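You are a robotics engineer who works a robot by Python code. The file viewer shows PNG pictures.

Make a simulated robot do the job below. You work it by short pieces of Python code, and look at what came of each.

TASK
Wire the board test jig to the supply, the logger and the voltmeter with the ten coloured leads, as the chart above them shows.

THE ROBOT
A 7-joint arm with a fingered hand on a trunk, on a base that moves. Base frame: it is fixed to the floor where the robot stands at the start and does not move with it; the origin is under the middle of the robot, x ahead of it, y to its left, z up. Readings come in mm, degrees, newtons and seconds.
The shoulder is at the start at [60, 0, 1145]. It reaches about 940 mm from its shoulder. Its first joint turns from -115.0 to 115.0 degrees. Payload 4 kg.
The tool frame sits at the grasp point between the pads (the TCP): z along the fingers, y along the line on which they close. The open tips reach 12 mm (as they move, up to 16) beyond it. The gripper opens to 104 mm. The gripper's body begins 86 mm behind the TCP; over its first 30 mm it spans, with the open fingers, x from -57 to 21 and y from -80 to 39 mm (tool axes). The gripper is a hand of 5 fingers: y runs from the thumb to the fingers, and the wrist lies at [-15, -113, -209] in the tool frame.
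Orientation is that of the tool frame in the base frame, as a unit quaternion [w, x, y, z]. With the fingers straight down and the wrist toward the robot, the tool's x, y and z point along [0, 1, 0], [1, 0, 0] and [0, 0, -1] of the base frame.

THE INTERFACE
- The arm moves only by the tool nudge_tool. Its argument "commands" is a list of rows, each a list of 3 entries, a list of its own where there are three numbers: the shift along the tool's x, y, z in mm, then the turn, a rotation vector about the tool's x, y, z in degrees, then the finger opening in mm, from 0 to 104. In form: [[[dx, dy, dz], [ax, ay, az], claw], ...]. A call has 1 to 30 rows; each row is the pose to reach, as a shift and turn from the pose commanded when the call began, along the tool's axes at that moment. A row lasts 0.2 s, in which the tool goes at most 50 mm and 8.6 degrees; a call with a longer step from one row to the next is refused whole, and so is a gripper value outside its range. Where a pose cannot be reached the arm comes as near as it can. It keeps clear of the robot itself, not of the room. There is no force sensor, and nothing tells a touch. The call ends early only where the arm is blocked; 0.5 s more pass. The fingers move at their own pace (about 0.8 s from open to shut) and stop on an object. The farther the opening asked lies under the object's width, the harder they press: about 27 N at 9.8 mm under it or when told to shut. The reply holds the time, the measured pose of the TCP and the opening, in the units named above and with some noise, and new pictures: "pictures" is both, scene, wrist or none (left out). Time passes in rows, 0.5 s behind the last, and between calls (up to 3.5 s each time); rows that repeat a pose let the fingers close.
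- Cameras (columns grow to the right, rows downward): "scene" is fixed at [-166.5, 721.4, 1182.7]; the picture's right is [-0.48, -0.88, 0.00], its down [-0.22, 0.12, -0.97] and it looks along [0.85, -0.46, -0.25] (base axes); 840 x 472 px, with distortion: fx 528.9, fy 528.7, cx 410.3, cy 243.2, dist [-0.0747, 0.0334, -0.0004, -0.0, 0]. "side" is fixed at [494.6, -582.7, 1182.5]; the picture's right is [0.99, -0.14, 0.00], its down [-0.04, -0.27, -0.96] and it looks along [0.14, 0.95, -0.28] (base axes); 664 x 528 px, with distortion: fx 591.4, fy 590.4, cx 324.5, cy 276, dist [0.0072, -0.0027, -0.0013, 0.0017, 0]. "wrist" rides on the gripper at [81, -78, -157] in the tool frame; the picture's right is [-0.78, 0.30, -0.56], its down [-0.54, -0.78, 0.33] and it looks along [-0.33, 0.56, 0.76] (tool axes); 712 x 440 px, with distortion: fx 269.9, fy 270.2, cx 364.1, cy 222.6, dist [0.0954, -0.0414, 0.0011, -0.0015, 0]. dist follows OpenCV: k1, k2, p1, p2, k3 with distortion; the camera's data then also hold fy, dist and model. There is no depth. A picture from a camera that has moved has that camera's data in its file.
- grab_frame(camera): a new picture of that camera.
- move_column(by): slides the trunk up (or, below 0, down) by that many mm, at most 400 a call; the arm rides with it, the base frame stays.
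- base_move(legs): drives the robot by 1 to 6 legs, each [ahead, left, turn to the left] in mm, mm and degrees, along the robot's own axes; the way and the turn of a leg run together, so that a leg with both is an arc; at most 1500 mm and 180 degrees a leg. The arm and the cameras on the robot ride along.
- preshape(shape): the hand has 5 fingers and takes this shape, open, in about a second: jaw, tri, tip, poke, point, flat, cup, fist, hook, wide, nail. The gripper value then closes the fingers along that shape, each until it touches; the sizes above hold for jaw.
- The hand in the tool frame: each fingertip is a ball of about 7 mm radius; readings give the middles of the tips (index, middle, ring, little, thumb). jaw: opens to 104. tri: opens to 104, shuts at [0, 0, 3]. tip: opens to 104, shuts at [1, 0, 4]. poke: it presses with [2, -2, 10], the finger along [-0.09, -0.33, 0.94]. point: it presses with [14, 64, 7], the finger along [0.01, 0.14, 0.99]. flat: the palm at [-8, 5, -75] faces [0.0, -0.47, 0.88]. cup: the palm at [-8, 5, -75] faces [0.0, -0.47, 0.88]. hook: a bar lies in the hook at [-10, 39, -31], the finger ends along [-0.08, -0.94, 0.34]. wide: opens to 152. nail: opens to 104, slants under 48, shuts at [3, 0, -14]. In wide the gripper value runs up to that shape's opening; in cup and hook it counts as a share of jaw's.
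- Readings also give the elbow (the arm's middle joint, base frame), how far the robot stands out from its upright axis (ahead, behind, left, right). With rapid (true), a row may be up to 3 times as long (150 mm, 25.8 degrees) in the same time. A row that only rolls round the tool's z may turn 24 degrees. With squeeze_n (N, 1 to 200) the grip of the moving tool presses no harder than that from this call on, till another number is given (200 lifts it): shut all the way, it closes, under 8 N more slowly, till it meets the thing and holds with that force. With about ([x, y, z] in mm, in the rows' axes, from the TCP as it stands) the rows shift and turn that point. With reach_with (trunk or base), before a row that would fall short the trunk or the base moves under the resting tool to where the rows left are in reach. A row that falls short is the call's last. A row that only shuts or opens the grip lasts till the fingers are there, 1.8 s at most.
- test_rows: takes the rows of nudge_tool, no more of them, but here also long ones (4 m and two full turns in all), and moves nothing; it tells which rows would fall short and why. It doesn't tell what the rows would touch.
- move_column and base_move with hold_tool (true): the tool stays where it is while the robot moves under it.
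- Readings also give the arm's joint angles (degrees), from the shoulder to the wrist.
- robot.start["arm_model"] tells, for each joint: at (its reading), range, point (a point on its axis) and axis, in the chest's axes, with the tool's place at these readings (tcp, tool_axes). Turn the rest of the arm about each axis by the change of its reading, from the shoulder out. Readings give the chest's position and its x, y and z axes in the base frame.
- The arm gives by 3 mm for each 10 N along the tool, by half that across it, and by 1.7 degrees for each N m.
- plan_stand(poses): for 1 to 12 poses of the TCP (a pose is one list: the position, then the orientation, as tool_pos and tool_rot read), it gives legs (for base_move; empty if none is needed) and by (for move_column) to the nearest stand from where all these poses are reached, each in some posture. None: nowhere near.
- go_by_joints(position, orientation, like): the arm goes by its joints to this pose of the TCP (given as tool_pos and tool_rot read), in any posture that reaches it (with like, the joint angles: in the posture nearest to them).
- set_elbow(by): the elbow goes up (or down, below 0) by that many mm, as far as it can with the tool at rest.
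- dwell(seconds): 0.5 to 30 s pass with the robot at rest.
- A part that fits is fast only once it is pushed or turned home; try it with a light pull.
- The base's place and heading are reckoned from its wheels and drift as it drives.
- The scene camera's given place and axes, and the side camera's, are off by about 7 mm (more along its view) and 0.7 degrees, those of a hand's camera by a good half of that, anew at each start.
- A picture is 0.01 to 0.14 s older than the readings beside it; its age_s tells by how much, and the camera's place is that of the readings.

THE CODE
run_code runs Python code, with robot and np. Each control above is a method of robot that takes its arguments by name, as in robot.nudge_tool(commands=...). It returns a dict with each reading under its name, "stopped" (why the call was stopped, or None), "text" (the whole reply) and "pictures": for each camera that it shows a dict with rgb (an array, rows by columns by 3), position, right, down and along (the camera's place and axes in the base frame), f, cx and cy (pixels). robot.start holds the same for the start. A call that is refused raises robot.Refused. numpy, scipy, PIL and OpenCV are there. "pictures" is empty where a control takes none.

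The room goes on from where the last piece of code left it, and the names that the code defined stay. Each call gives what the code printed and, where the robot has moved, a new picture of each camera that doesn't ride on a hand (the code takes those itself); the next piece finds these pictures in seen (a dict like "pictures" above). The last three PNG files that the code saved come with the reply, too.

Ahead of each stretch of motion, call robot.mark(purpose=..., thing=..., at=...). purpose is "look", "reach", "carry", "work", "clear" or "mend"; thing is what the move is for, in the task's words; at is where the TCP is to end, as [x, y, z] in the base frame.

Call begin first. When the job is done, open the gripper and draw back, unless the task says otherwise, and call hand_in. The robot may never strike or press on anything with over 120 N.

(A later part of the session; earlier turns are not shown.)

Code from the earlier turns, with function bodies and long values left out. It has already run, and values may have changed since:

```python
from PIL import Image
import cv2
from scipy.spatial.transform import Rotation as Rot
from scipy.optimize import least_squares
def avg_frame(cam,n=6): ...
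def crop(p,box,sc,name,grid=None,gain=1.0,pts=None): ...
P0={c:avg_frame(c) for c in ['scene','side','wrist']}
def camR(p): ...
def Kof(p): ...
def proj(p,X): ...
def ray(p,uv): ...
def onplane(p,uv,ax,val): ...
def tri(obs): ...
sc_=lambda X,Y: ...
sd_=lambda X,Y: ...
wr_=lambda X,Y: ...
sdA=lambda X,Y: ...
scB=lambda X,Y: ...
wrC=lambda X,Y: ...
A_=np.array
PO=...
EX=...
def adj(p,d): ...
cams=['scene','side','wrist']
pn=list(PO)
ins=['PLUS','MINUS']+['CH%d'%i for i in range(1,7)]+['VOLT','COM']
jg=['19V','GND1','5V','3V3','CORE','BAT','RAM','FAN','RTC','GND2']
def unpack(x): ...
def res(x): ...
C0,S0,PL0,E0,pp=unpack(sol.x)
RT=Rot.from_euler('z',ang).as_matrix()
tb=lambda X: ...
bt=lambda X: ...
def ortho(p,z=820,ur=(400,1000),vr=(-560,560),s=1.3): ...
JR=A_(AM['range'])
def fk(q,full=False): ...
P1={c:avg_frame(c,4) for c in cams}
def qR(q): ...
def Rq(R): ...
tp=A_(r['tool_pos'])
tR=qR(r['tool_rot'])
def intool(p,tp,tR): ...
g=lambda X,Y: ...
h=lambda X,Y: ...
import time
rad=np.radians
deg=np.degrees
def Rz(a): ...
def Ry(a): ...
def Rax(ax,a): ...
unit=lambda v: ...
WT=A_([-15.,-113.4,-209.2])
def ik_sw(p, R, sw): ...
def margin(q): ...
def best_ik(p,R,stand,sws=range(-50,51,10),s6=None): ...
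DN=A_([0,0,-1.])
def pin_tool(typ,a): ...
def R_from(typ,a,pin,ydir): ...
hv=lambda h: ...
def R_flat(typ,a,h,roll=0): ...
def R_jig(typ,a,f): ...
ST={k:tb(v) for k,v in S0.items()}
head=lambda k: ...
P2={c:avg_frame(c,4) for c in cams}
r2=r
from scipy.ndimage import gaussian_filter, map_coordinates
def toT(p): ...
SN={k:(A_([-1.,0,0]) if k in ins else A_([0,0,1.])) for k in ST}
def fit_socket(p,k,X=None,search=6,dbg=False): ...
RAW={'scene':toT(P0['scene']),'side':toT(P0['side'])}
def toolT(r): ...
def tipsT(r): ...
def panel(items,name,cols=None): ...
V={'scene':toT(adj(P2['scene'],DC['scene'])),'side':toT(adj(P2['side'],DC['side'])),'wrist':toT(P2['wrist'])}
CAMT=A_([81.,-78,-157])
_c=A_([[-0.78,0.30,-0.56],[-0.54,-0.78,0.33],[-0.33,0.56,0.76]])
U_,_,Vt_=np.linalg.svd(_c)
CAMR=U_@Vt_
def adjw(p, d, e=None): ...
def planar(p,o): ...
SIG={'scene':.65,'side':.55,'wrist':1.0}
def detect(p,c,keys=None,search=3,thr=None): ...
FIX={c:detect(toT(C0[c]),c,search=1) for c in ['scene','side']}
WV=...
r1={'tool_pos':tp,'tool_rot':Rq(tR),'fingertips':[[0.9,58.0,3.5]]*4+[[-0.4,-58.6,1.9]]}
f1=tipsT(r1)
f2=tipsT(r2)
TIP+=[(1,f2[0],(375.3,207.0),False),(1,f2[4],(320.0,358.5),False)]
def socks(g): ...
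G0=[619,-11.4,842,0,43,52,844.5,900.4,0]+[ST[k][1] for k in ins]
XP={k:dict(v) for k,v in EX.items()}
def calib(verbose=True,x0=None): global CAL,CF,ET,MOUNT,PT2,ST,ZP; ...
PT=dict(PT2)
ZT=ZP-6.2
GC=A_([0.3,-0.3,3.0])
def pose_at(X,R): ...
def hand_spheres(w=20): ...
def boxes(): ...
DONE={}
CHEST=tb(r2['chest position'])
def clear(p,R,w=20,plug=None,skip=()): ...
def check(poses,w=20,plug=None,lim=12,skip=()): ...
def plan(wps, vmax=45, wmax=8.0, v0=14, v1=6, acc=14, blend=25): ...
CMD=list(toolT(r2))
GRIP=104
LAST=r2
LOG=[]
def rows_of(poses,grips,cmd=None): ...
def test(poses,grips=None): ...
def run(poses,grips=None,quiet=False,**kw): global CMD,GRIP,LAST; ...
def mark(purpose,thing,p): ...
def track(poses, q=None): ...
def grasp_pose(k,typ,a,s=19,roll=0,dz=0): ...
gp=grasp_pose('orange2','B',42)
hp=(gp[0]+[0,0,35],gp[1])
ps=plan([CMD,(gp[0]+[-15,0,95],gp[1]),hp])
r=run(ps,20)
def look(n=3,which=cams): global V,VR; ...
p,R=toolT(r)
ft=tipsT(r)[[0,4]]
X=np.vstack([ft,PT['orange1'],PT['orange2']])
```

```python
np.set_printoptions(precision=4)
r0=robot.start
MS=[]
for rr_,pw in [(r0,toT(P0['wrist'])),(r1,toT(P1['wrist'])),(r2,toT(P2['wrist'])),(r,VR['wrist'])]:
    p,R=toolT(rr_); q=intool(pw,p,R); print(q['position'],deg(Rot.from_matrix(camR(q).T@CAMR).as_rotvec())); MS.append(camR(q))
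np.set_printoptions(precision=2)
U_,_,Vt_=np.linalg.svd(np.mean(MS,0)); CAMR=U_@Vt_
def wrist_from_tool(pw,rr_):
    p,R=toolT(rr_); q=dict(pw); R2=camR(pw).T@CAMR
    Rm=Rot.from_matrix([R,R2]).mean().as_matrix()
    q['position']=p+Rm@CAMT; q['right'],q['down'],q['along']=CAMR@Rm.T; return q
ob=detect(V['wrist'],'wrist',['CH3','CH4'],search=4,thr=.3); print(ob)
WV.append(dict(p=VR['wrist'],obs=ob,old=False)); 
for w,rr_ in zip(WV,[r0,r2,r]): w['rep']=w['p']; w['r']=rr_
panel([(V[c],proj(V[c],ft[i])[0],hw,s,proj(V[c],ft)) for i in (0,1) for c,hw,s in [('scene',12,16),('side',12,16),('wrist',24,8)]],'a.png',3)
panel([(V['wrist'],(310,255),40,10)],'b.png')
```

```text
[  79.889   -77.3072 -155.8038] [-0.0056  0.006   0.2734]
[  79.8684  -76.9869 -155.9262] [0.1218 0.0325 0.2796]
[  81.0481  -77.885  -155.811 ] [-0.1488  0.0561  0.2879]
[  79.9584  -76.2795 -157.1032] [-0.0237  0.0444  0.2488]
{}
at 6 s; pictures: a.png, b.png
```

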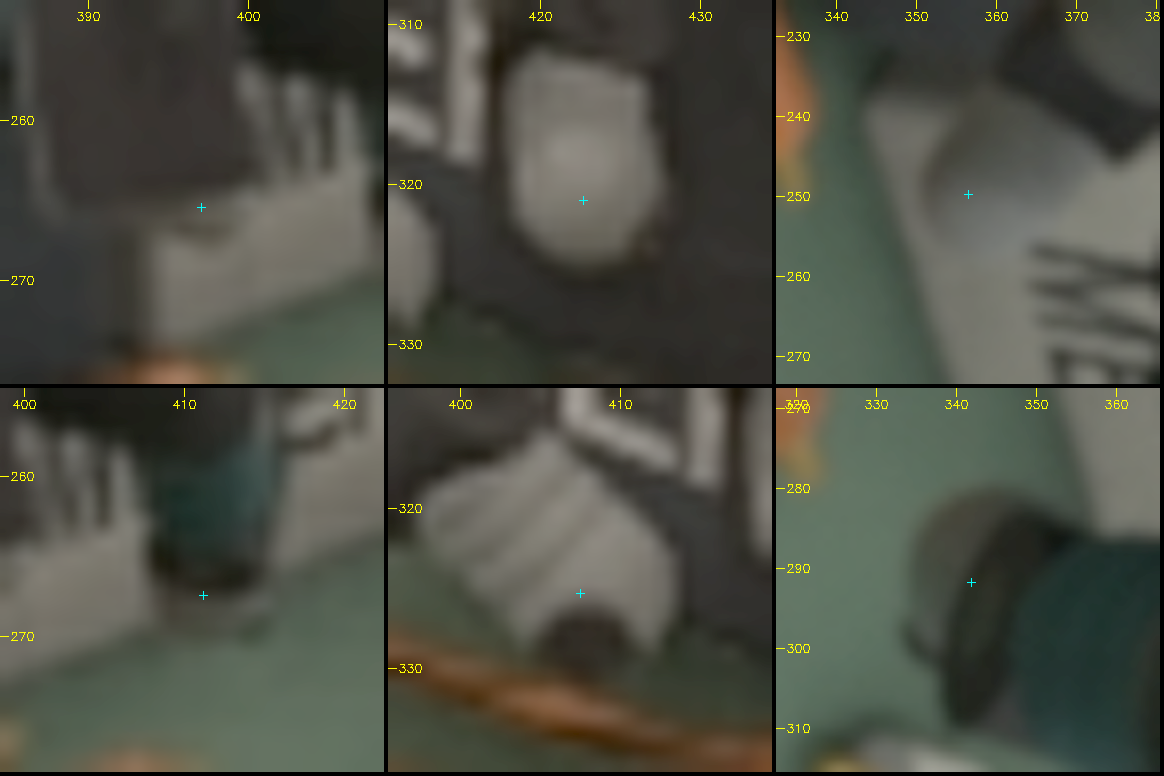

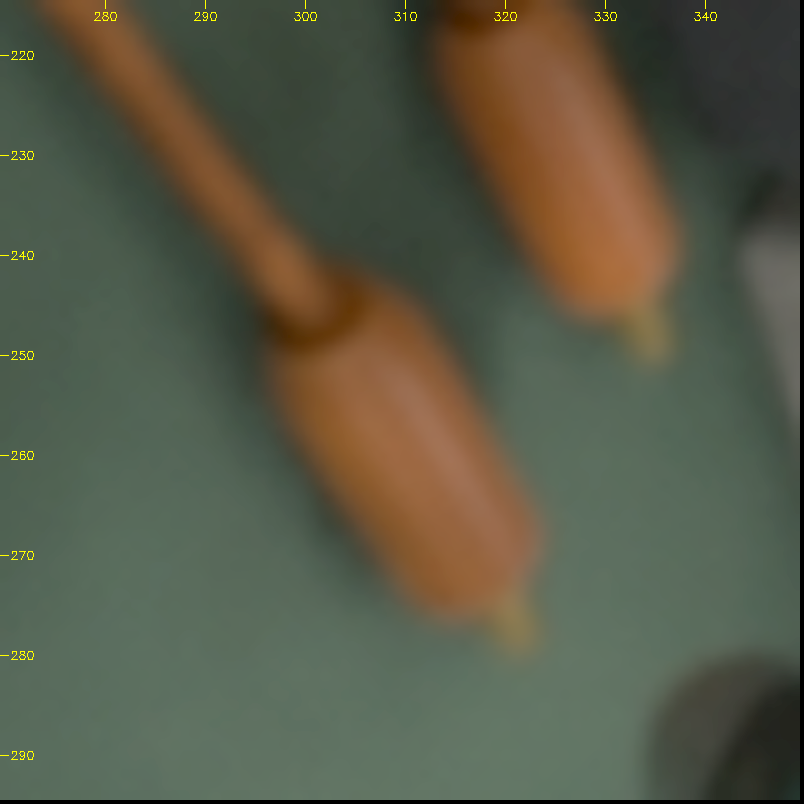

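```python
from scipy.special import ndtr
from scipy.spatial import ConvexHull
SH=dict(r=6.25,L=35.7,pin=15.0,rp=2.0)
_th=np.linspace(0,2*np.pi,20,endpoint=False)
def plug_outline(p,T,d,sh=None):
    sh=sh or SH; e1=unit(np.cross(d,[.3,.2,.93]) if abs(d[2])<.8 else np.cross(d,[1,0,0])); e2=np.cross(d,e1); Fc=T-d*sh['pin']
    ring=np.outer(np.cos(_th),e1)+np.outer(np.sin(_th),e2); r_=sh['r']*1.006; L=sh['L']
    X=np.vstack([Fc-d*s+ring*q for s,q in [(0,r_-.4),(.5,r_),(L-7,r_),(L-3,r_-.9),(L,r_-2.3)]])
    uv=proj(p,X); H=ConvexHull(uv)
    vd=unit(T-p['position']); n=unit(np.cross(d,vd)); a,b,a1,b1=proj(p,[Fc,T-d*sh['rp'],Fc+n*sh['rp'],T-d*sh['rp']+n*sh['rp']])
    ax=unit(b-a); nr=A_([-ax[1],ax[0]]); w=abs((b1-b)@nr); m=unit(np.cross(vd,n)); we=abs((proj(p,T-d*sh['rp']+m*sh['rp'])[0]-b)@ax)
    return H.equations,uv[H.vertices],(a,b,ax,nr,w,we,d@vd<0)
def plug_cov(p,T,d,xy,sig,sh=None):
    eq,_,(a,b,ax,nr,w,we,front)=plug_outline(p,T,d,sh)
    sd=(xy@eq[:,:2].T+eq[:,2]).max(1); cb=ndtr(-sd/sig)
    t=(xy-b)@nr; l=(xy-b)@ax; L=np.linalg.norm(b-a)
    cp=(ndtr((w-t)/sig)-ndtr((-w-t)/sig))*ndtr((we*.8-l)/sig)*ndtr((l+L+we*.5)/sig)
    if front: cb=cb*(1-cp)
    else: cp=cp*(1-cb)
    sp=np.hypot(t,np.maximum(0,np.maximum(l,-L-l)))-w
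    return cb,cp,sd,sp
CW=A_([[.2,.2,.2],[.707,-.707,0],[.408,.408,-.816]]).T
SIGP={'scene':.8,'side':.7,'wrist':1.15}
def hand_now(rr_=None):
    rr_=rr_ or LAST; p,R=toolT(rr_); S=hand_spheres(rr_['grip_width']); Cc=A_([s[0] for s in S]); r_=A_([s[1] for s in S])
    return p+Cc@R.T,r_,[s[2] for s in S]
def occl(p,xy,Xref,hand,c):
    if hand is None: return np.zeros(len(xy),bool)
    Cc,r_,nm=hand; dr=ray(p,xy); rel=Cc-p['position']; dist=np.linalg.norm(rel,axis=1)
    k=(dist<np.linalg.norm(Xref-p['position'])+3)
    if c=='wrist': k&=A_([n in('index','thumb') for n in nm])&(np.linalg.norm(Cc-Xref,axis=1)<45)
    if not k.any(): return np.zeros(len(xy),bool)
    t=dr@rel[k].T; dd=np.sqrt(np.maximum(0,dist[k]**2-t*t))
    return (dd<r_[k]+(1.2 if c=='wrist' else 2)).any(1)
def plug_fit(Vs,T,d,prior,hand=None,iters=7,shape=False,wts=None):
    # prior(T,d) -> residuals
    sh=dict(SH); wts=wts or {}
    for it in range(iters):
        D=[]
        for c,p in Vs.items():
            sig=SIGP[c]; _,hull,(a,b,*_)=plug_outline(p,T,d,sh); pts=np.vstack([hull,b]); H,W=p['rgb'].shape[:2]
            x0,y0=np.maximum(0,pts.min(0).astype(int)-10); x1,y1=np.minimum([W,H],pts.max(0).astype(int)+11)
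            if x1-x0<12 or y1-y0<12: continue
            xx,yy=np.meshgrid(np.arange(x0,x1),np.arange(y0,y1)); xy=np.c_[xx.ravel(),yy.ravel()].astype(float); shp=xx.shape
            I=p['rgb'][y0:y1,x0:x1].reshape(-1,3).astype(float)@CW
            cb,cp,sd,sp=plug_cov(p,T,d,xy,sig,sh); oc=occl(p,xy,T-d*30,hand,c)
            ca,cb_,cw=proj(p,[T-d*(sh['pin']+sh['L']-1),T-d*(sh['pin']+sh['L']+14),T-d*(sh['pin']+sh['L'])+unit(np.cross(d,T-p['position']))*3.2])
            tt=np.clip((xy-ca)@(cb_-ca)/np.sum((cb_-ca)**2),0,1); oc|=np.linalg.norm(xy-ca-np.outer(tt,cb_-ca),axis=1)<np.linalg.norm(cw-proj(p,T-d*(sh['pin']+sh['L']))[0])+.7
            def ext(m,s):
                m=m.reshape(shp).astype(float); den=gaussian_filter(m,s)
                return np.stack([gaussian_filter(m*I[:,j].reshape(shp),s)/(den+1e-9) for j in range(3)],-1).reshape(-1,3),den.ravel()
            mf=(sd<-1.5*sig)&(sp>1.5*sig)&~oc; mb=(sd>1.8*sig)&(sp>1.8*sig)&~oc
            Fg,df=ext(mf,1.5*sig+.3); Bg,db=ext(mb,1.3*sig+.3)
            if mf.sum()>3: Fg[df<1e-3]=np.median(I[mf],0)
            band=((abs(sd)<2*sig)|(sp<2*sig))&~oc&((db>2e-3)|(sd<-sig))&((df>1e-3)|(sd>sig))
            k=band&(cp>.15)
            if band.sum()<10: continue
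            G=(((I-cb[:,None]*Fg-(1-cb-cp)[:,None]*Bg)[k]*cp[k,None]).sum(0)/(cp[k]**2).sum()) if k.sum()>3 else A_([140,110,55.])@CW
            D.append((p,sig,xy[band],I[band],Fg[band],Bg[band],G,wts.get(c,1.)))
        e1=unit(np.cross(d,[.3,.2,.93]) if abs(d[2])<.8 else np.cross(d,[1,0,0])); e2=np.cross(d,e1); M=T-d*30
        def st(x):
            dd=unit(d+(e1*x[3]+e2*x[4])/25); s2=dict(sh)
            if shape: s2.update(r=sh['r']+x[5],L=sh['L']+x[6],pin=sh['pin']+x[7])
            return M+x[:3]+dd*30,dd,s2
        def rs(x):
            T_,d_,s2=st(x); o=[]
            for p,sig,xy,I,Fg,Bg,G,w in D:
                cb,cp,_,_=plug_cov(p,T_,d_,xy,sig,s2); e=(I-cb[:,None]*Fg-cp[:,None]*G-(1-cb-cp)[:,None]*Bg).ravel()/5
                o.append(np.sign(e)*np.sqrt(2*(np.sqrt(1+e*e)-1))*w*.5)
            return np.concatenate(o+[prior(T_,d_),x*.05])
        n=8 if shape else 5; x=np.zeros(n)
        for j in range(2):
            f0=rs(x); J=np.stack([(rs(x+e_*.1)-f0)/.1 for e_ in np.eye(n)],1); x=x-np.linalg.lstsq(J,f0,rcond=None)[0]
        x*=1.35 if it<iters-2 else 1
        T,d,sh=st(x)
    return T,d,dict(sh=sh,step=float(np.abs(x).max()),sd=np.sqrt(np.diag(np.linalg.inv(J.T@J)))[:5])
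def flat_prior(T,d): return A_([(T[2]-ZP)/.5,(T[2]-d[2]*50-ZP)/.5])
def show(Vs,plugs,name,pts=None,ctr=None,mm=38,size=520):
    ims=[]
    for c,p in Vs.items():
        X=ctr if ctr is not None else np.mean([T-d*22 for T,d in plugs],0); uv=proj(p,X)[0]; hw=int(mm*p['f']/np.linalg.norm(X-p['position'])); s=size/(2*hw)
        H,W=p['rgb'].shape[:2]; hw=min(hw,H//2); x0=int(np.clip(uv[0]-hw,0,W-2*hw)); y0=int(np.clip(uv[1]-hw,0,H-2*hw)); s=size/(2*hw)
        im=crop(p,(x0,y0,x0+2*hw,y0+2*hw),s,None,10 if hw<50 else 20,1.5,None if pts is None else proj(p,pts))
        F_=lambda q:((A_(q)-[x0,y0]+.5)*s-.5)
        for T,d in plugs:
            _,hull,(a,b,ax,nr,w,we,fr)=plug_outline(p,T,d)
            for poly in (hull,[a+nr*w,b+nr*w,b+nr*w*.7+ax*we*.7,b+ax*we,b-nr*w*.7+ax*we*.7,b-nr*w,a-nr*w]):
                q=F_(poly); q=np.vstack([q,q[:1]]); L=np.r_[0,np.cumsum(np.linalg.norm(np.diff(q,axis=0),axis=1))]
                for t in np.arange(0,L[-1],7): cv2.circle(im,(int(round(np.interp(t,L,q[:,0]))),int(round(np.interp(t,L,q[:,1])))),1,(0,255,255),-1)
        ims.append(im[:size,:size])
    Image.fromarray(np.hstack([np.pad(m,((0,size-m.shape[0]),(0,4),(0,0))) for m in ims])).save(name)
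o=fit_socket(dict(V['wrist'],sig=1.),'CH4',search=4); print(o)
Vt=dict(V); Vt['wrist']=adjw(wrist_from_tool(VR['wrist'],r),MOUNT)
for Vs in (V,Vt):
  fits=[]
  for k in ['orange1','orange2']:
    t=time.time(); T,d,inf=plug_fit(Vs,PT[k][0],unit(PT[k][0]-PT[k][1]),flat_prior,hand_now(),shape=True); print(k,T,T-PT[k][0],d,inf,time.time()-t); fits.append((T,d))
show(Vt,fits,'a.png')
```

```text
(array([426.59, 117.07]), np.float64(0.22946021218881998), array([ 31.61, -11.95,  30.36, -41.42]), np.float64(0.884923875216369))
orange1 [ 814.21 -152.09  827.04] [ 0.78  0.55 -0.38] [ 0.05 -1.    0.  ] {'sh': {'r': np.float64(5.884320237005691), 'L': np.float64(34.45701785195615), 'pin': np.float64(13.463239132029129), 'rp': 2.0}, 'step': 0.0005671111073700231, 'sd': array([0.16, 0.28, 0.13, 0.25, 0.11])} 0.8076503276824951
orange2 [ 784.57 -154.43  826.99] [ 1.44  0.72 -0.43] [ 0.05 -1.    0.01] {'sh': {'r': np.float64(5.914226262918493), 'L': np.float64(33.06600010428232), 'pin': np.float64(13.743472362415394), 'rp': 2.0}, 'step': 0.000528329494480972, 'sd': array([0.12, 0.34, 0.13, 0.21, 0.13])} 0.6847105026245117
orange1 [ 812.22 -152.03  827.17] [-1.21  0.61 -0.25] [ 0.09 -1.   -0.01] {'sh': {'r': np.float64(5.871794698689151), 'L': np.float64(34.751325588774634), 'pin': np.float64(15.243773760756625), 'rp': 2.0}, 'step': 0.07826742407179074, 'sd': array([0.15, 0.34, 0.13, 0.26, 0.12])} 0.6469323635101318
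orange2 [ 782.47 -154.06  827.08] [-0.67  1.09 -0.34] [ 0.07 -1.   -0.  ] {'sh': {'r': np.float64(5.833152461626308), 'L': np.float64(33.537149331798474), 'pin': np.float64(15.031403051175403), 'rp': 2.0}, 'step': 0.0006386707456935368, 'sd': array([0.1 , 0.38, 0.11, 0.2 , 0.12])} 0.7500827312469482
at 6 s; pictures: a.png
```

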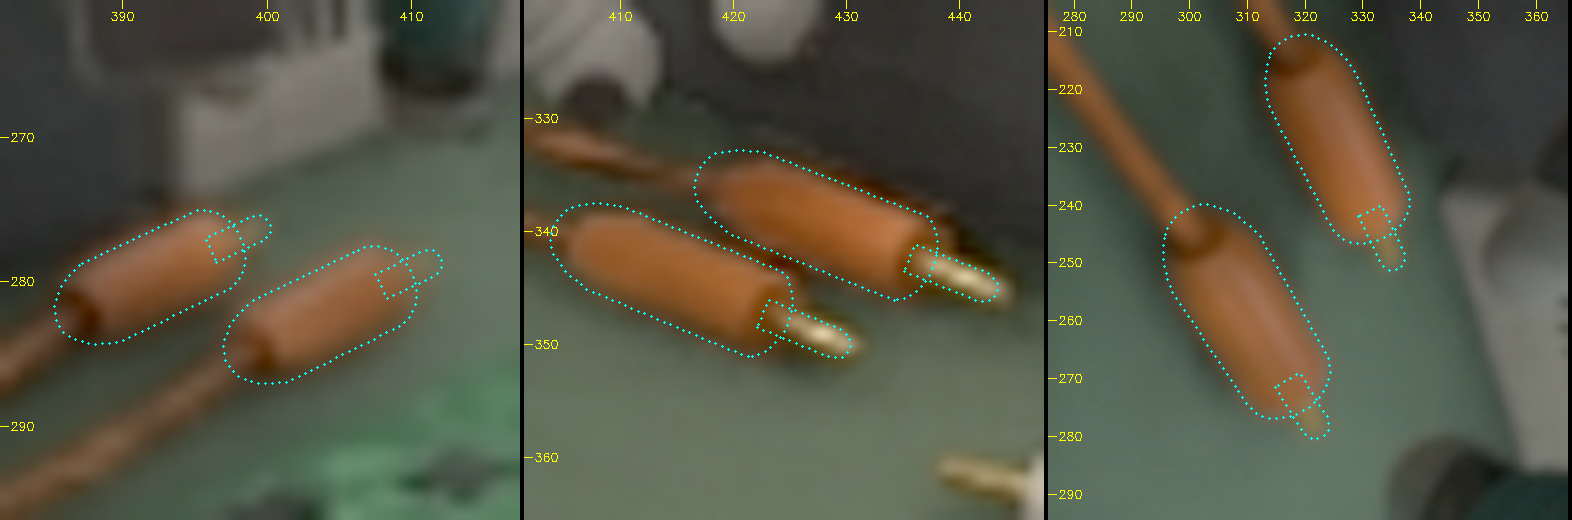

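```python
SH=dict(r=5.95,L=35.0,pin=15.0,rp=2.0)
def detect(p,c,keys=None,search=3,thr=None):
    p=dict(p); p['sig']=SIG[c]; out={}
    for k in keys or ST:
        if k in DONE: continue
        q=p
        if k.startswith('CH'):
            q=dict(p); im=p['rgb'].astype(float); q['rgb']=(im[...,2]*1.2+im[...,1]*.4-im[...,0]*.3)[...,None]
        o=fit_socket(q,k,search=search)
        if o and o[1]<(thr or (0.16 if c=='wrist' else .25)) and o[2][1]<-10 and o[2][2]>0: out[k]=o[0]
    return out
WV[2]['obs']=detect(V['wrist'],'wrist',['CH4'],search=4,thr=.3); WV[2]['obs']['CH3']=A_([427.0,24.4]); print(WV[2]['obs'])
PO['orange1'][2]=(A_([335.2,251.2]),A_([317.2,213.5])); PO['orange2'][2]=(A_([321.8,280.]),A_([300.5,245.3]))
f3=tipsT(r); r3=r
TIP+=[(2,f3[0],(359.5,249.0),False),(2,f3[4],(344.8,291.0),False),('side',f3[0],(422.6,320.8),False),('side',f3[4],(408.3,324.8),False),('scene',f3[0],(396.7,264.3),False),('scene',f3[4],(411.5,266.0),False)]
print('--- reported'); calib()
for w in WV: w['p']=wrist_from_tool(w['rep'],w['r'])
print('--- from tool'); calib()
print(PT2['orange2'])
```

```text
{'CH4': array([426.59, 117.07]), 'CH3': array([427. ,  24.4])}
--- reported
scene [ 0.91  4.32 -3.61 -0.32  0.14  0.2 ] side [-0.46 -1.35 -0.91 -0.12  0.22 -0.28] 
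mount [ 0.88 -0.03 -1.04  0.03 -0.06  0.3 ] [0.9  1.26 1.19 0.19 0.15 0.22] off [-0.7  -0.53 -0.04] 
jig [617.2  -12.78 842.4   -0.06  43.22  52.27] [0.84 1.06 0.59] ins [ 841.52  902.29   -0.24  233.96  173.72   93.16   50.97    8.76  -33.67  -75.85 -118.13 -198.5  -258.54] [1.09 0.52] zp,L [823.11  50.91] 0.6287160715292949
views [[-0.26 -0.15  0.29 -0.04  0.19 -0.11]
 [-0.14 -0.73  0.44 -0.15  0.    0.31]
 [ 0.03  2.64  0.79 -0.14 -0.1   0.56]]
{'pri': 0.32, 'view': 2.22, 'scene': 2.29, 'side': 0.92, 'w0': 0.51, 'w1': 0.83, 'w2': 0.63, 'tip': 5.04, 'plug': 1.32, 'ex': 0.65}
tip [-3.26 -6.39 -4.49 -7.71  2.46 -0.6   2.15 -1.1  -1.51 -4.73 -2.52 -5.38  7.53 -3.05  7.19 -2.08  4.53  4.45  5.14  8.43  1.12 10.52  1.72 11.47
 -0.23 -0.27 -2.39  0.11  7.57 -1.64  6.13 -1.18]
--- from tool
scene [-1.63  1.63 -6.8  -0.64  0.12  0.25] side [-4.18 -1.64  3.09 -0.14  0.4  -0.39] 
mount [ 2.84  0.67 -2.72  0.13 -0.08  0.49] [0.78 0.86 0.75 0.17 0.13 0.18] off [-1.3  -1.41 -0.13] 
jig [613.74 -14.09 844.89  -0.12  43.19  52.23] [0.52 0.69 0.44] ins [ 838.13  904.02   -0.19  231.66  171.54   91.16   49.06    7.    -35.42  -77.55 -119.66 -199.91 -259.9 ] [0.73 0.4 ] zp,L [825.56  51.03] 0.47774298694142364
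views [[-0.23 -0.08  0.06 -0.03  0.2  -0.15]
 [-0.18 -0.31 -0.13 -0.02  0.1   0.08]
 [ 0.17  1.09  1.2  -0.13 -0.    0.2 ]]
{'pri': 0.55, 'view': 1.23, 'scene': 0.71, 'side': 0.71, 'w0': 0.4, 'w1': 0.63, 'w2': 0.97, 'tip': 2.16, 'plug': 1.55, 'ex': 0.5}
tip [ 1.02 -1.26  0.57 -1.82  0.97  1.92  0.35  1.32  0.63 -2.21  0.49 -2.15  3.74 -1.65  3.19 -0.61  2.51  2.36  3.01  3.12 -0.17  4.55  0.35  4.36
  1.6   0.47 -0.34  0.99  4.1   0.6   2.64  1.1 ]
(array([ 784.59, -151.86,  825.56]), array([ 780.58, -100.99,  825.56]))
at 6 s; pictures: none, as the robot has not moved
```

```python
class _S: pass
def gn(rs,x0,iters=8,h=.02,fs=2.0):
    x=A_(x0,float)
    for it in range(iters):
        f0=rs(x); J=np.stack([(rs(x+e*h)-f0)/h for e in np.eye(len(x))],1)
        w=np.ones(len(f0)) if it<2 else (1+(f0/fs)**2)**-.25
        dx=-np.linalg.lstsq(J*w[:,None],f0*w,rcond=None)[0]; x+=dx
        if it>2 and np.abs(dx).max()<.01: break
    s=_S(); s.x=x; s.jac=J*w[:,None]; s.fun=rs(x); return s
_ls=least_squares
def recal(**k):
    global least_squares
    least_squares=lambda rs,x0,**kw:gn(rs,x0)
    try: calib(**k)
    finally: least_squares=_ls
for w in WV: w['p']=w['rep']
print('--- reported'); recal()
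for w in WV: w['p']=wrist_from_tool(w['rep'],w['r'])
print('--- from tool'); recal()
print(PT2['orange2'])
```

```text
--- reported
scene [ 0.09 -5.18 -7.04 -0.58  0.1   0.21] side [-7.48 -0.4   5.96 -0.26  0.53 -0.66] 
mount [ 3.61  2.72 -2.54  0.31 -0.2   0.44] [0.5  0.54 0.54 0.12 0.11 0.14] off [-1.2   1.05 -0.34] 
jig [612.43 -16.67 845.95  -0.3   42.93  52.04] [0.31 0.39 0.33] ins [ 836.49  904.5    -0.27  226.61  166.87   86.88   44.98    3.06  -39.01  -80.95 -122.74 -202.76 -262.56] [0.44 0.31] zp,L [826.54  50.9 ] 0.3672437857864219
views [[ 0.14 -0.03  0.02 -0.   -0.1  -0.  ]
 [-0.04 -0.19  0.19 -0.09  0.03 -0.03]
 [-0.12 -0.04 -0.22 -0.    0.09 -0.02]]
{'pri': 0.7, 'view': 0.41, 'scene': 0.55, 'side': 0.42, 'w0': 0.32, 'w1': 0.39, 'w2': 0.64, 'tip': 0.95, 'plug': 1.08, 'ex': 0.43}
tip [ 0.18  0.34  0.4   0.12 -0.06  1.69 -0.14  1.24 -0.23 -1.99  0.13 -1.47  0.08 -1.67  0.31 -0.6   0.92 -0.78  1.4  -0.2  -0.98  0.51 -0.65  0.52
  0.54 -0.35 -1.19  0.29  1.01  1.51 -0.32  2.04]
--- from tool
scene [-0.01 -4.49 -6.85 -0.58  0.12  0.19] side [-7.71 -1.04  5.93 -0.25  0.54 -0.65] 
mount [ 4.07  2.39 -1.47  0.33 -0.21  0.43] [0.49 0.54 0.54 0.12 0.11 0.14] off [-1.6   0.32 -0.31] 
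jig [612.32 -16.79 845.8   -0.3   42.98  52.07] [0.3  0.38 0.33] ins [ 836.5   904.34   -0.29  226.7   166.91   86.86   44.93    3.    -39.15  -81.12 -122.96 -203.04 -262.88] [0.44 0.31] zp,L [826.39  50.94] 0.3654620557216723
views [[ 0.06 -0.06 -0.13 -0.01 -0.02 -0.01]
 [-0.24  0.06  0.07 -0.02  0.07 -0.01]
 [ 0.13  0.02  0.11 -0.03  0.    0.04]]
{'pri': 0.69, 'view': 0.27, 'scene': 0.56, 'side': 0.44, 'w0': 0.34, 'w1': 0.47, 'w2': 0.81, 'tip': 0.9, 'plug': 1.09, 'ex': 0.44}
tip [ 0.17  0.36  0.4   0.2   0.14  1.75  0.03  1.32 -0.27 -2.07  0.19 -1.54  0.02 -1.65  0.17 -0.55  0.52 -0.63  0.62  0.03 -0.76  0.23 -0.31  0.17
  0.4  -0.65 -1.31 -0.02  0.86  1.39 -0.49  1.92]
(array([ 782.79, -154.75,  826.39]), array([ 779.  , -103.95,  826.39]))
at 6 s; pictures: none, as the robot has not moved
```

```python
def look(n=3,which=cams):
    global V,VR
    VR={c:toT(avg_frame(c,n)) for c in which}; return relook()
def relook():
    global V
    V={}
    for c in VR:
        if c=='wrist': V[c]=adjw(wrist_from_tool(VR[c],LAST),MOUNT)
        else: V[c]=dict(CF[c]); V[c]['rgb']=VR[c]['rgb']
    return V
relook(); PT=dict(PT2); ZT=ZP-6.0
def refit(k,Vs=None,iters=7,hand=True):
    T,d,inf=plug_fit(Vs or V,PT[k][0],unit(PT[k][0]-PT[k][1]),flat_prior,hand_now() if hand else None,iters=iters)
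    print(k,T,'moved',T-PT[k][0],'head',round(deg(np.arctan2(d[1],d[0])),1),'step',round(inf['step'],2),inf['sd']); PT[k]=(T,T-50*d); return T,d
refit('orange1'); refit('orange2')
GC=A_([0,-.5,3.0])
def grasp_pose(k,typ,a,s=19,roll=0,dz=0):
    T,Rr=PT[k]; d=unit(T-Rr); X=T-d*(15+s); X[2]=ZT+7.1+dz
    return pose_at(X,R_flat(typ,a,deg(np.arctan2(d[1],d[0])),roll))
def err(): return toolT(LAST)[0]-CMD[0]
def comp(pose): return (pose[0]-err(),pose[1])
gp=grasp_pose('orange2','B',42); g=comp(gp); print(gp[0],g[0],CMD[0])
ps=plan([CMD,(g[0]+[0,0,20],g[1]),g],vmax=16,v0=8,v1=3,acc=5,blend=5); print(len(ps))
mark('reach','orange lead',gp[0]); r=run(ps)
print(tipsT(r)[[0,4]])
look(); ft=tipsT(r)[[0,4]]; show(V,[(PT[k][0],unit(PT[k][0]-PT[k][1])) for k in ['orange1','orange2']],'a.png',ft)
```

```text
orange1 [ 813.07 -152.59  825.86] moved [ 0.57 -0.19 -0.53] head -85.4 step 0.0 [0.13 0.15 0.11 0.2  0.1 ]
orange2 [ 783.57 -154.88  825.55] moved [ 0.78 -0.14 -0.83] head -85.6 step 0.0 [0.1  0.17 0.11 0.16 0.1 ]
[ 781.31 -118.95  829.72] [ 781.17 -117.87  831.97] [ 779.97 -119.51  866.25]
5
at [ 782.8  -117.78  831.7 ] err [ 1.63  0.1  -0.27] [-0.04  0.31  0.17] grip 20.3 q [-37.  79. -52.  91.  -9.  -7.  24.] tips [0.1, 16.3, 3.8] [-0.2, -17.8, 2.4] chestz 1144.7
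[[ 799.23 -118.94  828.72]
 [ 765.19 -120.94  830.15]]
at 7 s; pictures: scene, side, a.png
```

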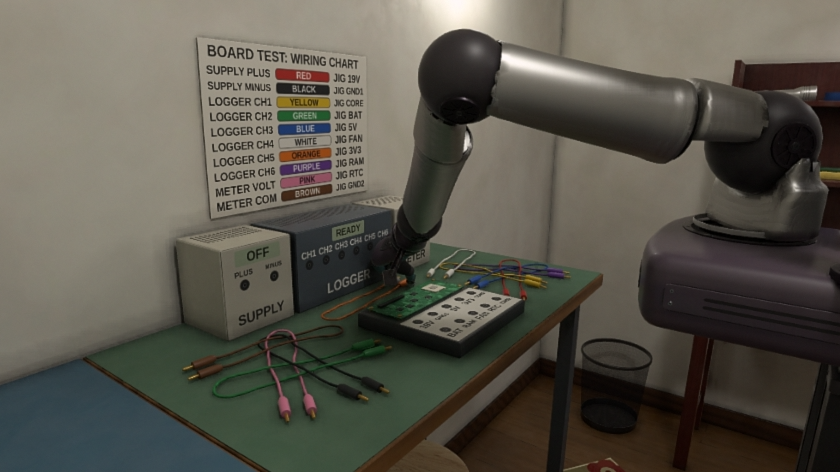

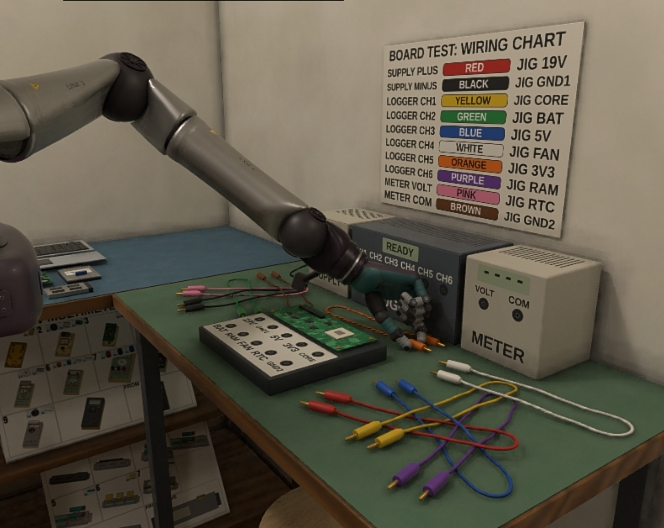

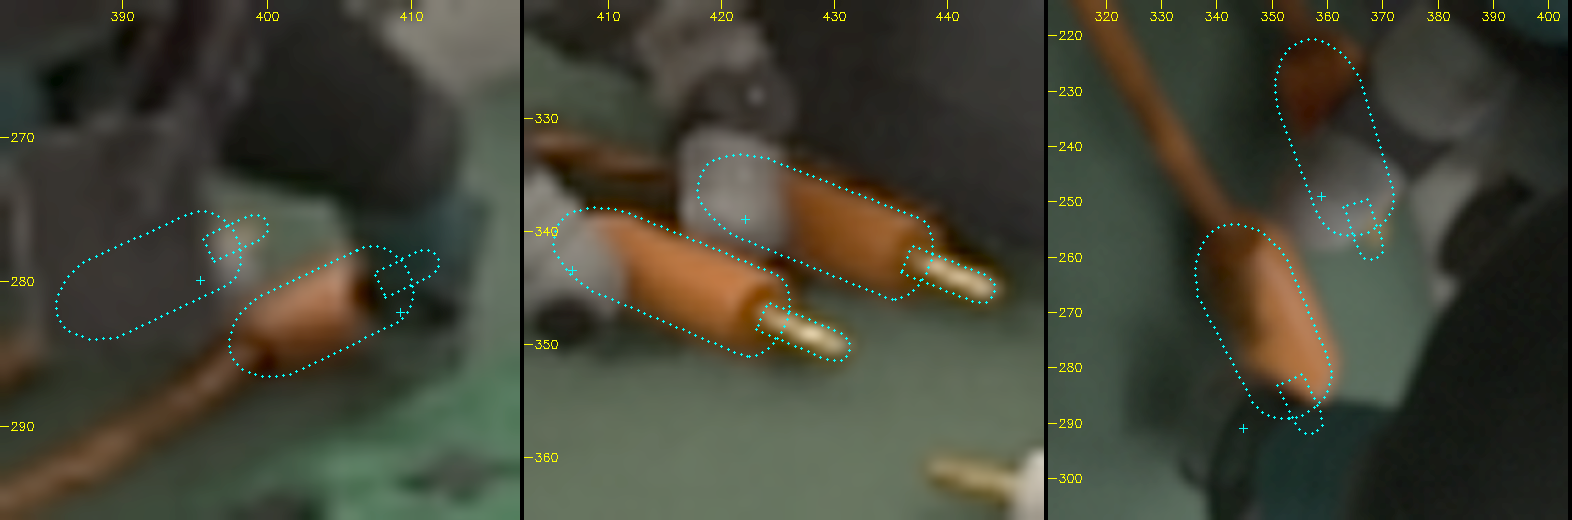

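```python
def loc_wrist(keys=None,verbose=True,search=4,extra=None):
    # true offset of the hand from its reading, from the sockets in the wrist picture
    p=V['wrist']; ob=detect(p,'wrist',keys,search=search)
    if extra: ob.update(extra)
    ks=[k for k in ob if not occl(p,ob[k][None],ST[k],hand_now(),'x')[0]]
    if not ks: return None
    c=toolT(LAST)[0]
    def mv(x): 
        q=adj(p,x); q['position']=c+x[:3]+Rot.from_rotvec(rad(x[3:])).apply(p['position']-c); return q
    rs=lambda x:np.r_[(proj(mv(x),[ST[k] for k in ks])-[ob[k] for k in ks]).ravel()/.25,x[:3]/1.0,x[3:]/.12]
    so=gn(rs,np.zeros(6),5)
    if verbose: print('loc',{k:(ob[k]-proj(p,ST[k])[0]).round(1) for k in ks},'->',so.x,'res',np.abs(so.fun[:-6]).max().round(1))
    return mv(so.x),so.x,{k:ob[k] for k in ks}
p,R=toolT(r); q=intool(VR['wrist'],p,R); print(q['position'],deg(Rot.from_matrix(camR(q).T@CAMR).as_rotvec()), 'world diff',VR['wrist']['position']-(p+R@CAMT))
for w in WV: p_,R_=toolT(w['r']); print(w['rep']['position']-(p_+R_@CAMT))
o=loc_wrist()
crop(V['wrist'],(0,0,712,440),1.5,'a.png',20,1.4,proj(V['wrist'],[ST[k] for k in ins[3:]]))
# forward kinematics of the joint readings against the tool reading
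for rr_ in (r0,r2,r3,r):
    pf,Rf=fk(A_(rr_['joint angles'])); Rc=A_(rr_['chest axes']).T; print(tb(Rc@pf+rr_['chest position'])-toolT(rr_)[0])
```

```text
[  81.63  -79.15 -156.14] [-0.28 -0.04  0.13] world diff [-1.14 -0.2  -1.05]
[ 0.14 -1.3  -1.2 ]
[ 0.11  0.04 -1.19]
[ 1.78 -0.53  0.77]
[-1.37 -0.29  0.75]
[-2.26 -0.89  0.31]
[-0.66  0.02  1.02]
[-1.57 -0.61  1.51]
at 7 s; pictures: a.png
```

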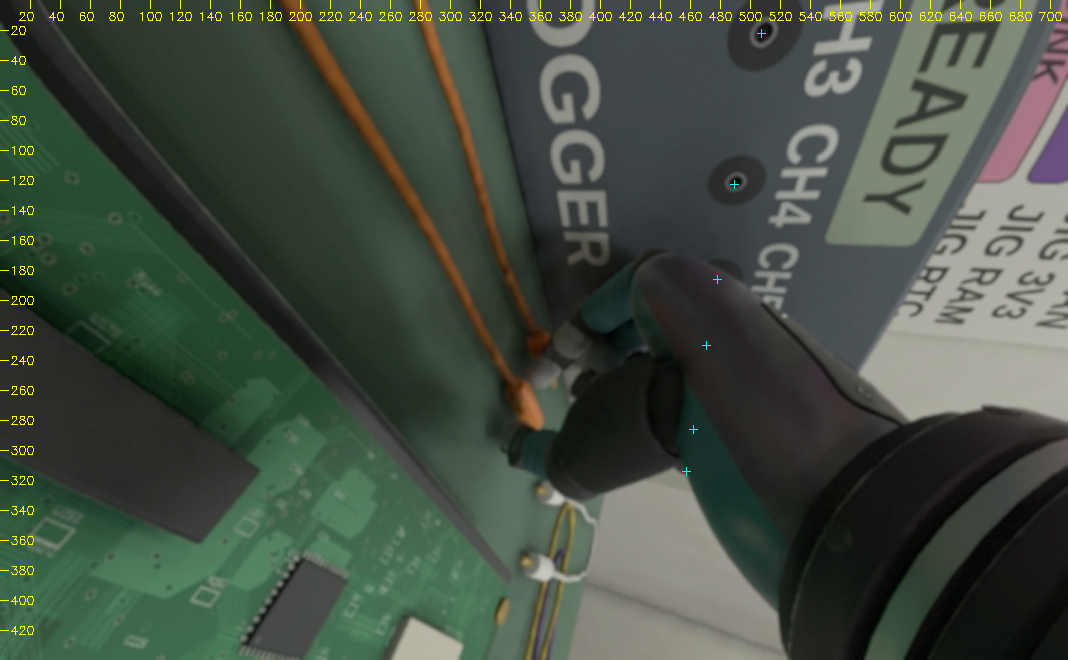

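```python
ps=[(CMD[0]+[0,0,-1.2],CMD[1])]*2
r=run(ps,[20,0]); 
look(); ft=tipsT(r)[[0,4]]; print(ft); show(V,[(PT[k][0],unit(PT[k][0]-PT[k][1])) for k in ['orange1','orange2']],'a.png',ft)
p,R=toolT(r); print('world diff',VR['wrist']['position']-(p+R@CAMT))
```

```text
at [ 782.61 -116.57  832.5 ] err [1.44 1.3  1.73] [ 0.07 -0.05  0.2 ] grip 3.3 q [-37.  79. -52.  90.  -9.  -7.  24.] tips [0.9, 8.0, 4.1] [-3.1, -9.6, 1.5] chestz 1144.7
[[ 790.75 -117.99  828.86]
 [ 773.3  -120.64  833.45]]
world diff [ 1.09 -0.09 -2.1 ]
at 9 s; pictures: scene, side, a.png
```

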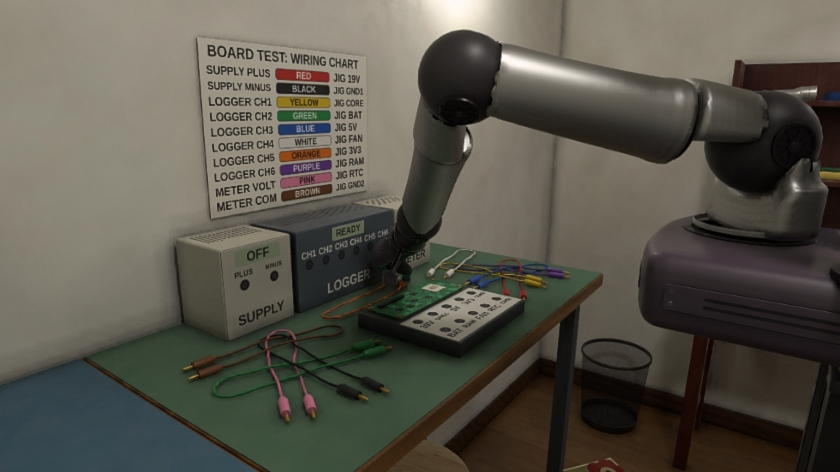

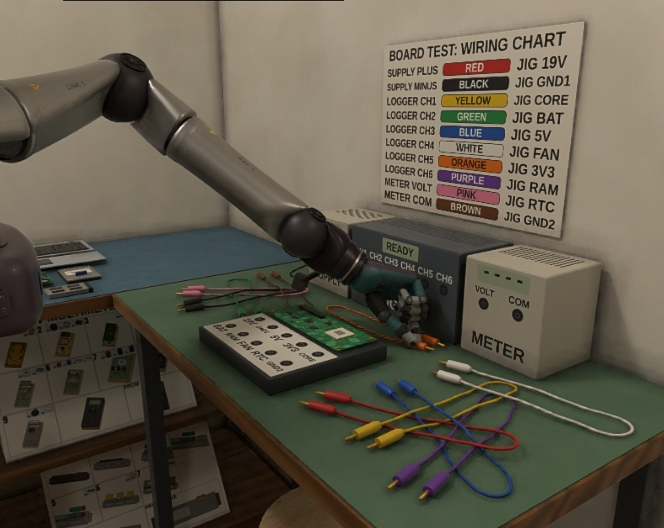

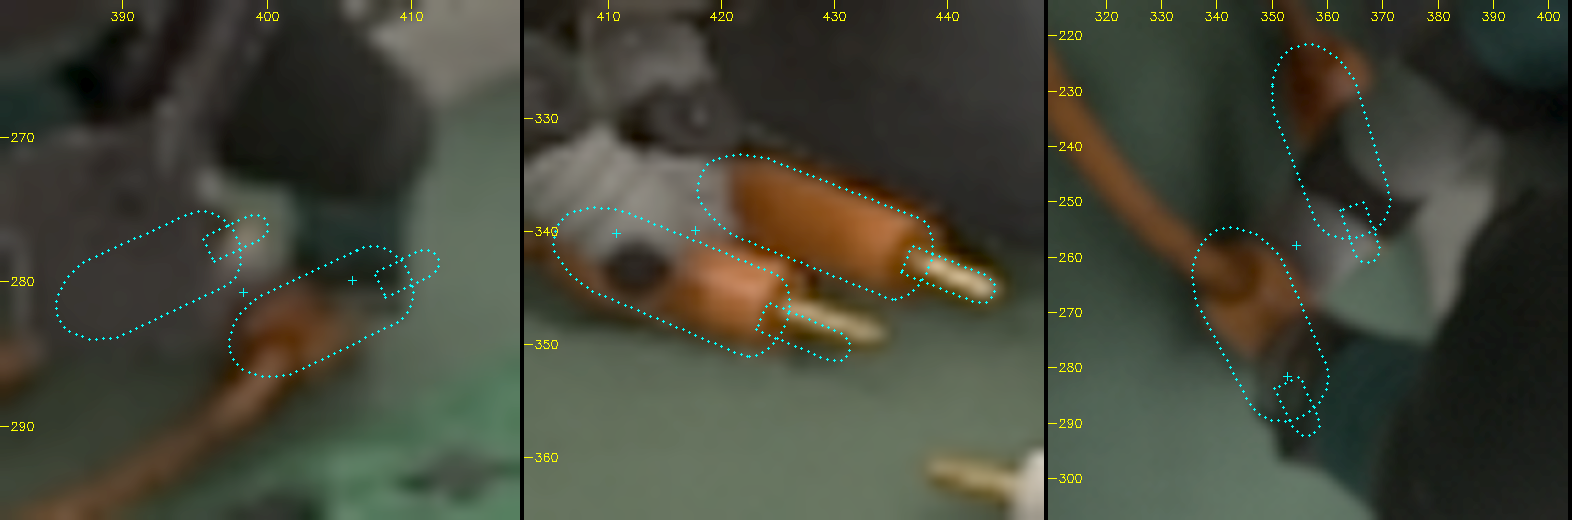

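```python
def est_pose():
    p,R=toolT(LAST); R2=camR(VR['wrist']).T@CAMR; Rm=Rot.from_matrix([R,R2,CMD[1]]).mean().as_matrix()
    return (p+VR['wrist']['position']-R2@CAMT)/2,Rm
def wrist_at(p,R):
    q=dict(VR['wrist']); q['position']=p+R@CAMT; q['right'],q['down'],q['along']=CAMR@R.T; return adjw(q,MOUNT)
V['wrist']=wrist_at(*est_pose())
T0_,d0=PT['orange2'][0]+[4,0,0],hv(-78)
T,d,inf=plug_fit(V,T0_,d0,lambda T,d:A_([(T[2]-826)/3,d[2]/.1]),hand_now(),iters=10); print(T,d,inf,T-34*d)
pe,Re=est_pose(); ft=pe+A_(LAST['fingertips'])[[0,4]]@Re.T; print(ft)
for f_ in ft: v=f_-T; print(v@d, v-(v@d)*d, np.linalg.norm(v-(v@d)*d))
show(V,[(T,d)],'a.png',ft,mm=30)
panel([(V['side'],(410,325),40,9),(V['wrist'],(365,260),60,6)],'b.png')
```

```text
[ 789.29 -153.8   825.58] [ 0.23 -0.97 -0.03] {'sh': {'r': 5.95, 'L': 35.0, 'pin': 15.0, 'rp': 2.0}, 'step': 0.8194272577776485, 'sd': array([0.4 , 0.78, 0.26, 1.26, 0.29])} [ 781.59 -120.7   826.54]
[[ 791.36 -118.05  827.9 ]
 [ 773.92 -120.68  832.51]]
-34.405583387187626 [9.86 2.26 1.36] 10.207708389142255
-35.92870158230468 [-7.24 -1.86  5.92] 9.535417190147463
at 9 s; pictures: a.png, b.png
```

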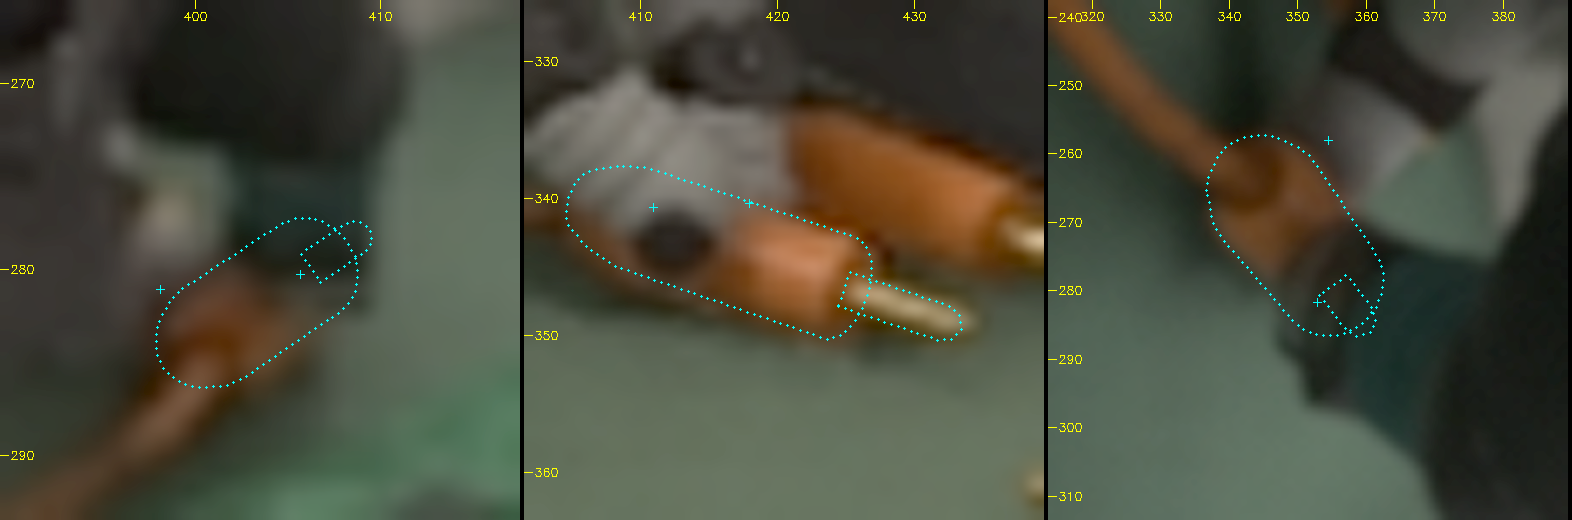

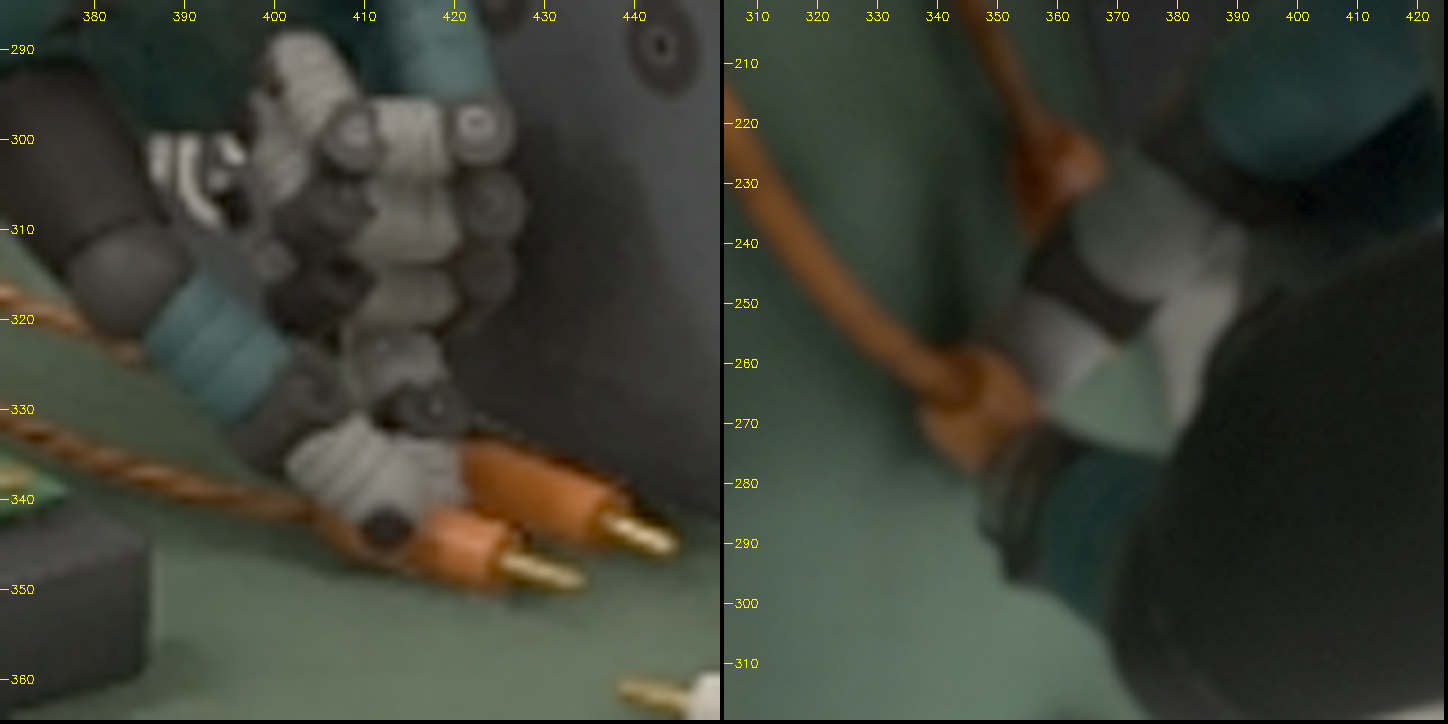

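```python
mark('mend','orange lead',gp[0])
R1=Rax(hv(-85.6),2.5)@CMD[1]; print('thumb dz',((R1-CMD[1])@[0,-14,3])[2])
if ((R1-CMD[1])@[0,-14,3])[2]>0: R1=Rax(hv(-85.6),-2.5)@CMD[1]
c0=CMD[0].copy()
r=run([(c0,CMD[1]),(c0+[0,0,-2.5],R1)],[20,20])
def look(n=3,which=cams):
    global VR
    VR={c:toT(avg_frame(c,n)) for c in which}; return relook()
def relook():
    global V,EST
    V={}; EST=est_pose()
    for c in VR:
        if c=='wrist': V[c]=wrist_at(*EST)
        else: V[c]=dict(CF[c]); V[c]['rgb']=VR[c]['rgb']
    return V
def tips(): return EST[0]+A_(LAST['fingertips'])[[0,4]]@EST[1].T
def hand_now():
    p,R=EST; S=hand_spheres(LAST['grip_width']); Cc=A_([s[0] for s in S]); r_=A_([s[1] for s in S])
    return p+Cc@R.T,r_,[s[2] for s in S]
look(); print('est-cmd',EST[0]-CMD[0],tips())
PT['orange2']=(T,T-50*d); T,d=refit('orange2',iters=10); show(V,[(T,d)],'a.png',tips(),mm=30)
```

```text
thumb dz -0.6085550570858566
at [ 781.62 -115.87  830.3 ] err [0.45 2.01 2.03] [-0.15 -0.04 -0.07] grip 18.9 q [-39.  82. -54.  92.  -6.  -9.  26.] tips [0.6, 17.4, 3.8] [-2.5, -18.8, 2.6] chestz 1145.9
est-cmd [0.48 1.84 1.4 ] [[ 799.28 -116.8   827.2 ]
 [ 763.21 -121.05  828.61]]
orange2 [ 782.57 -156.2   826.49] moved [-6.72 -2.39  0.91] head -80.5 step 0.0 [0.18 0.38 0.14 0.51 0.13]
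at 11 s; pictures: scene, side, a.png
```

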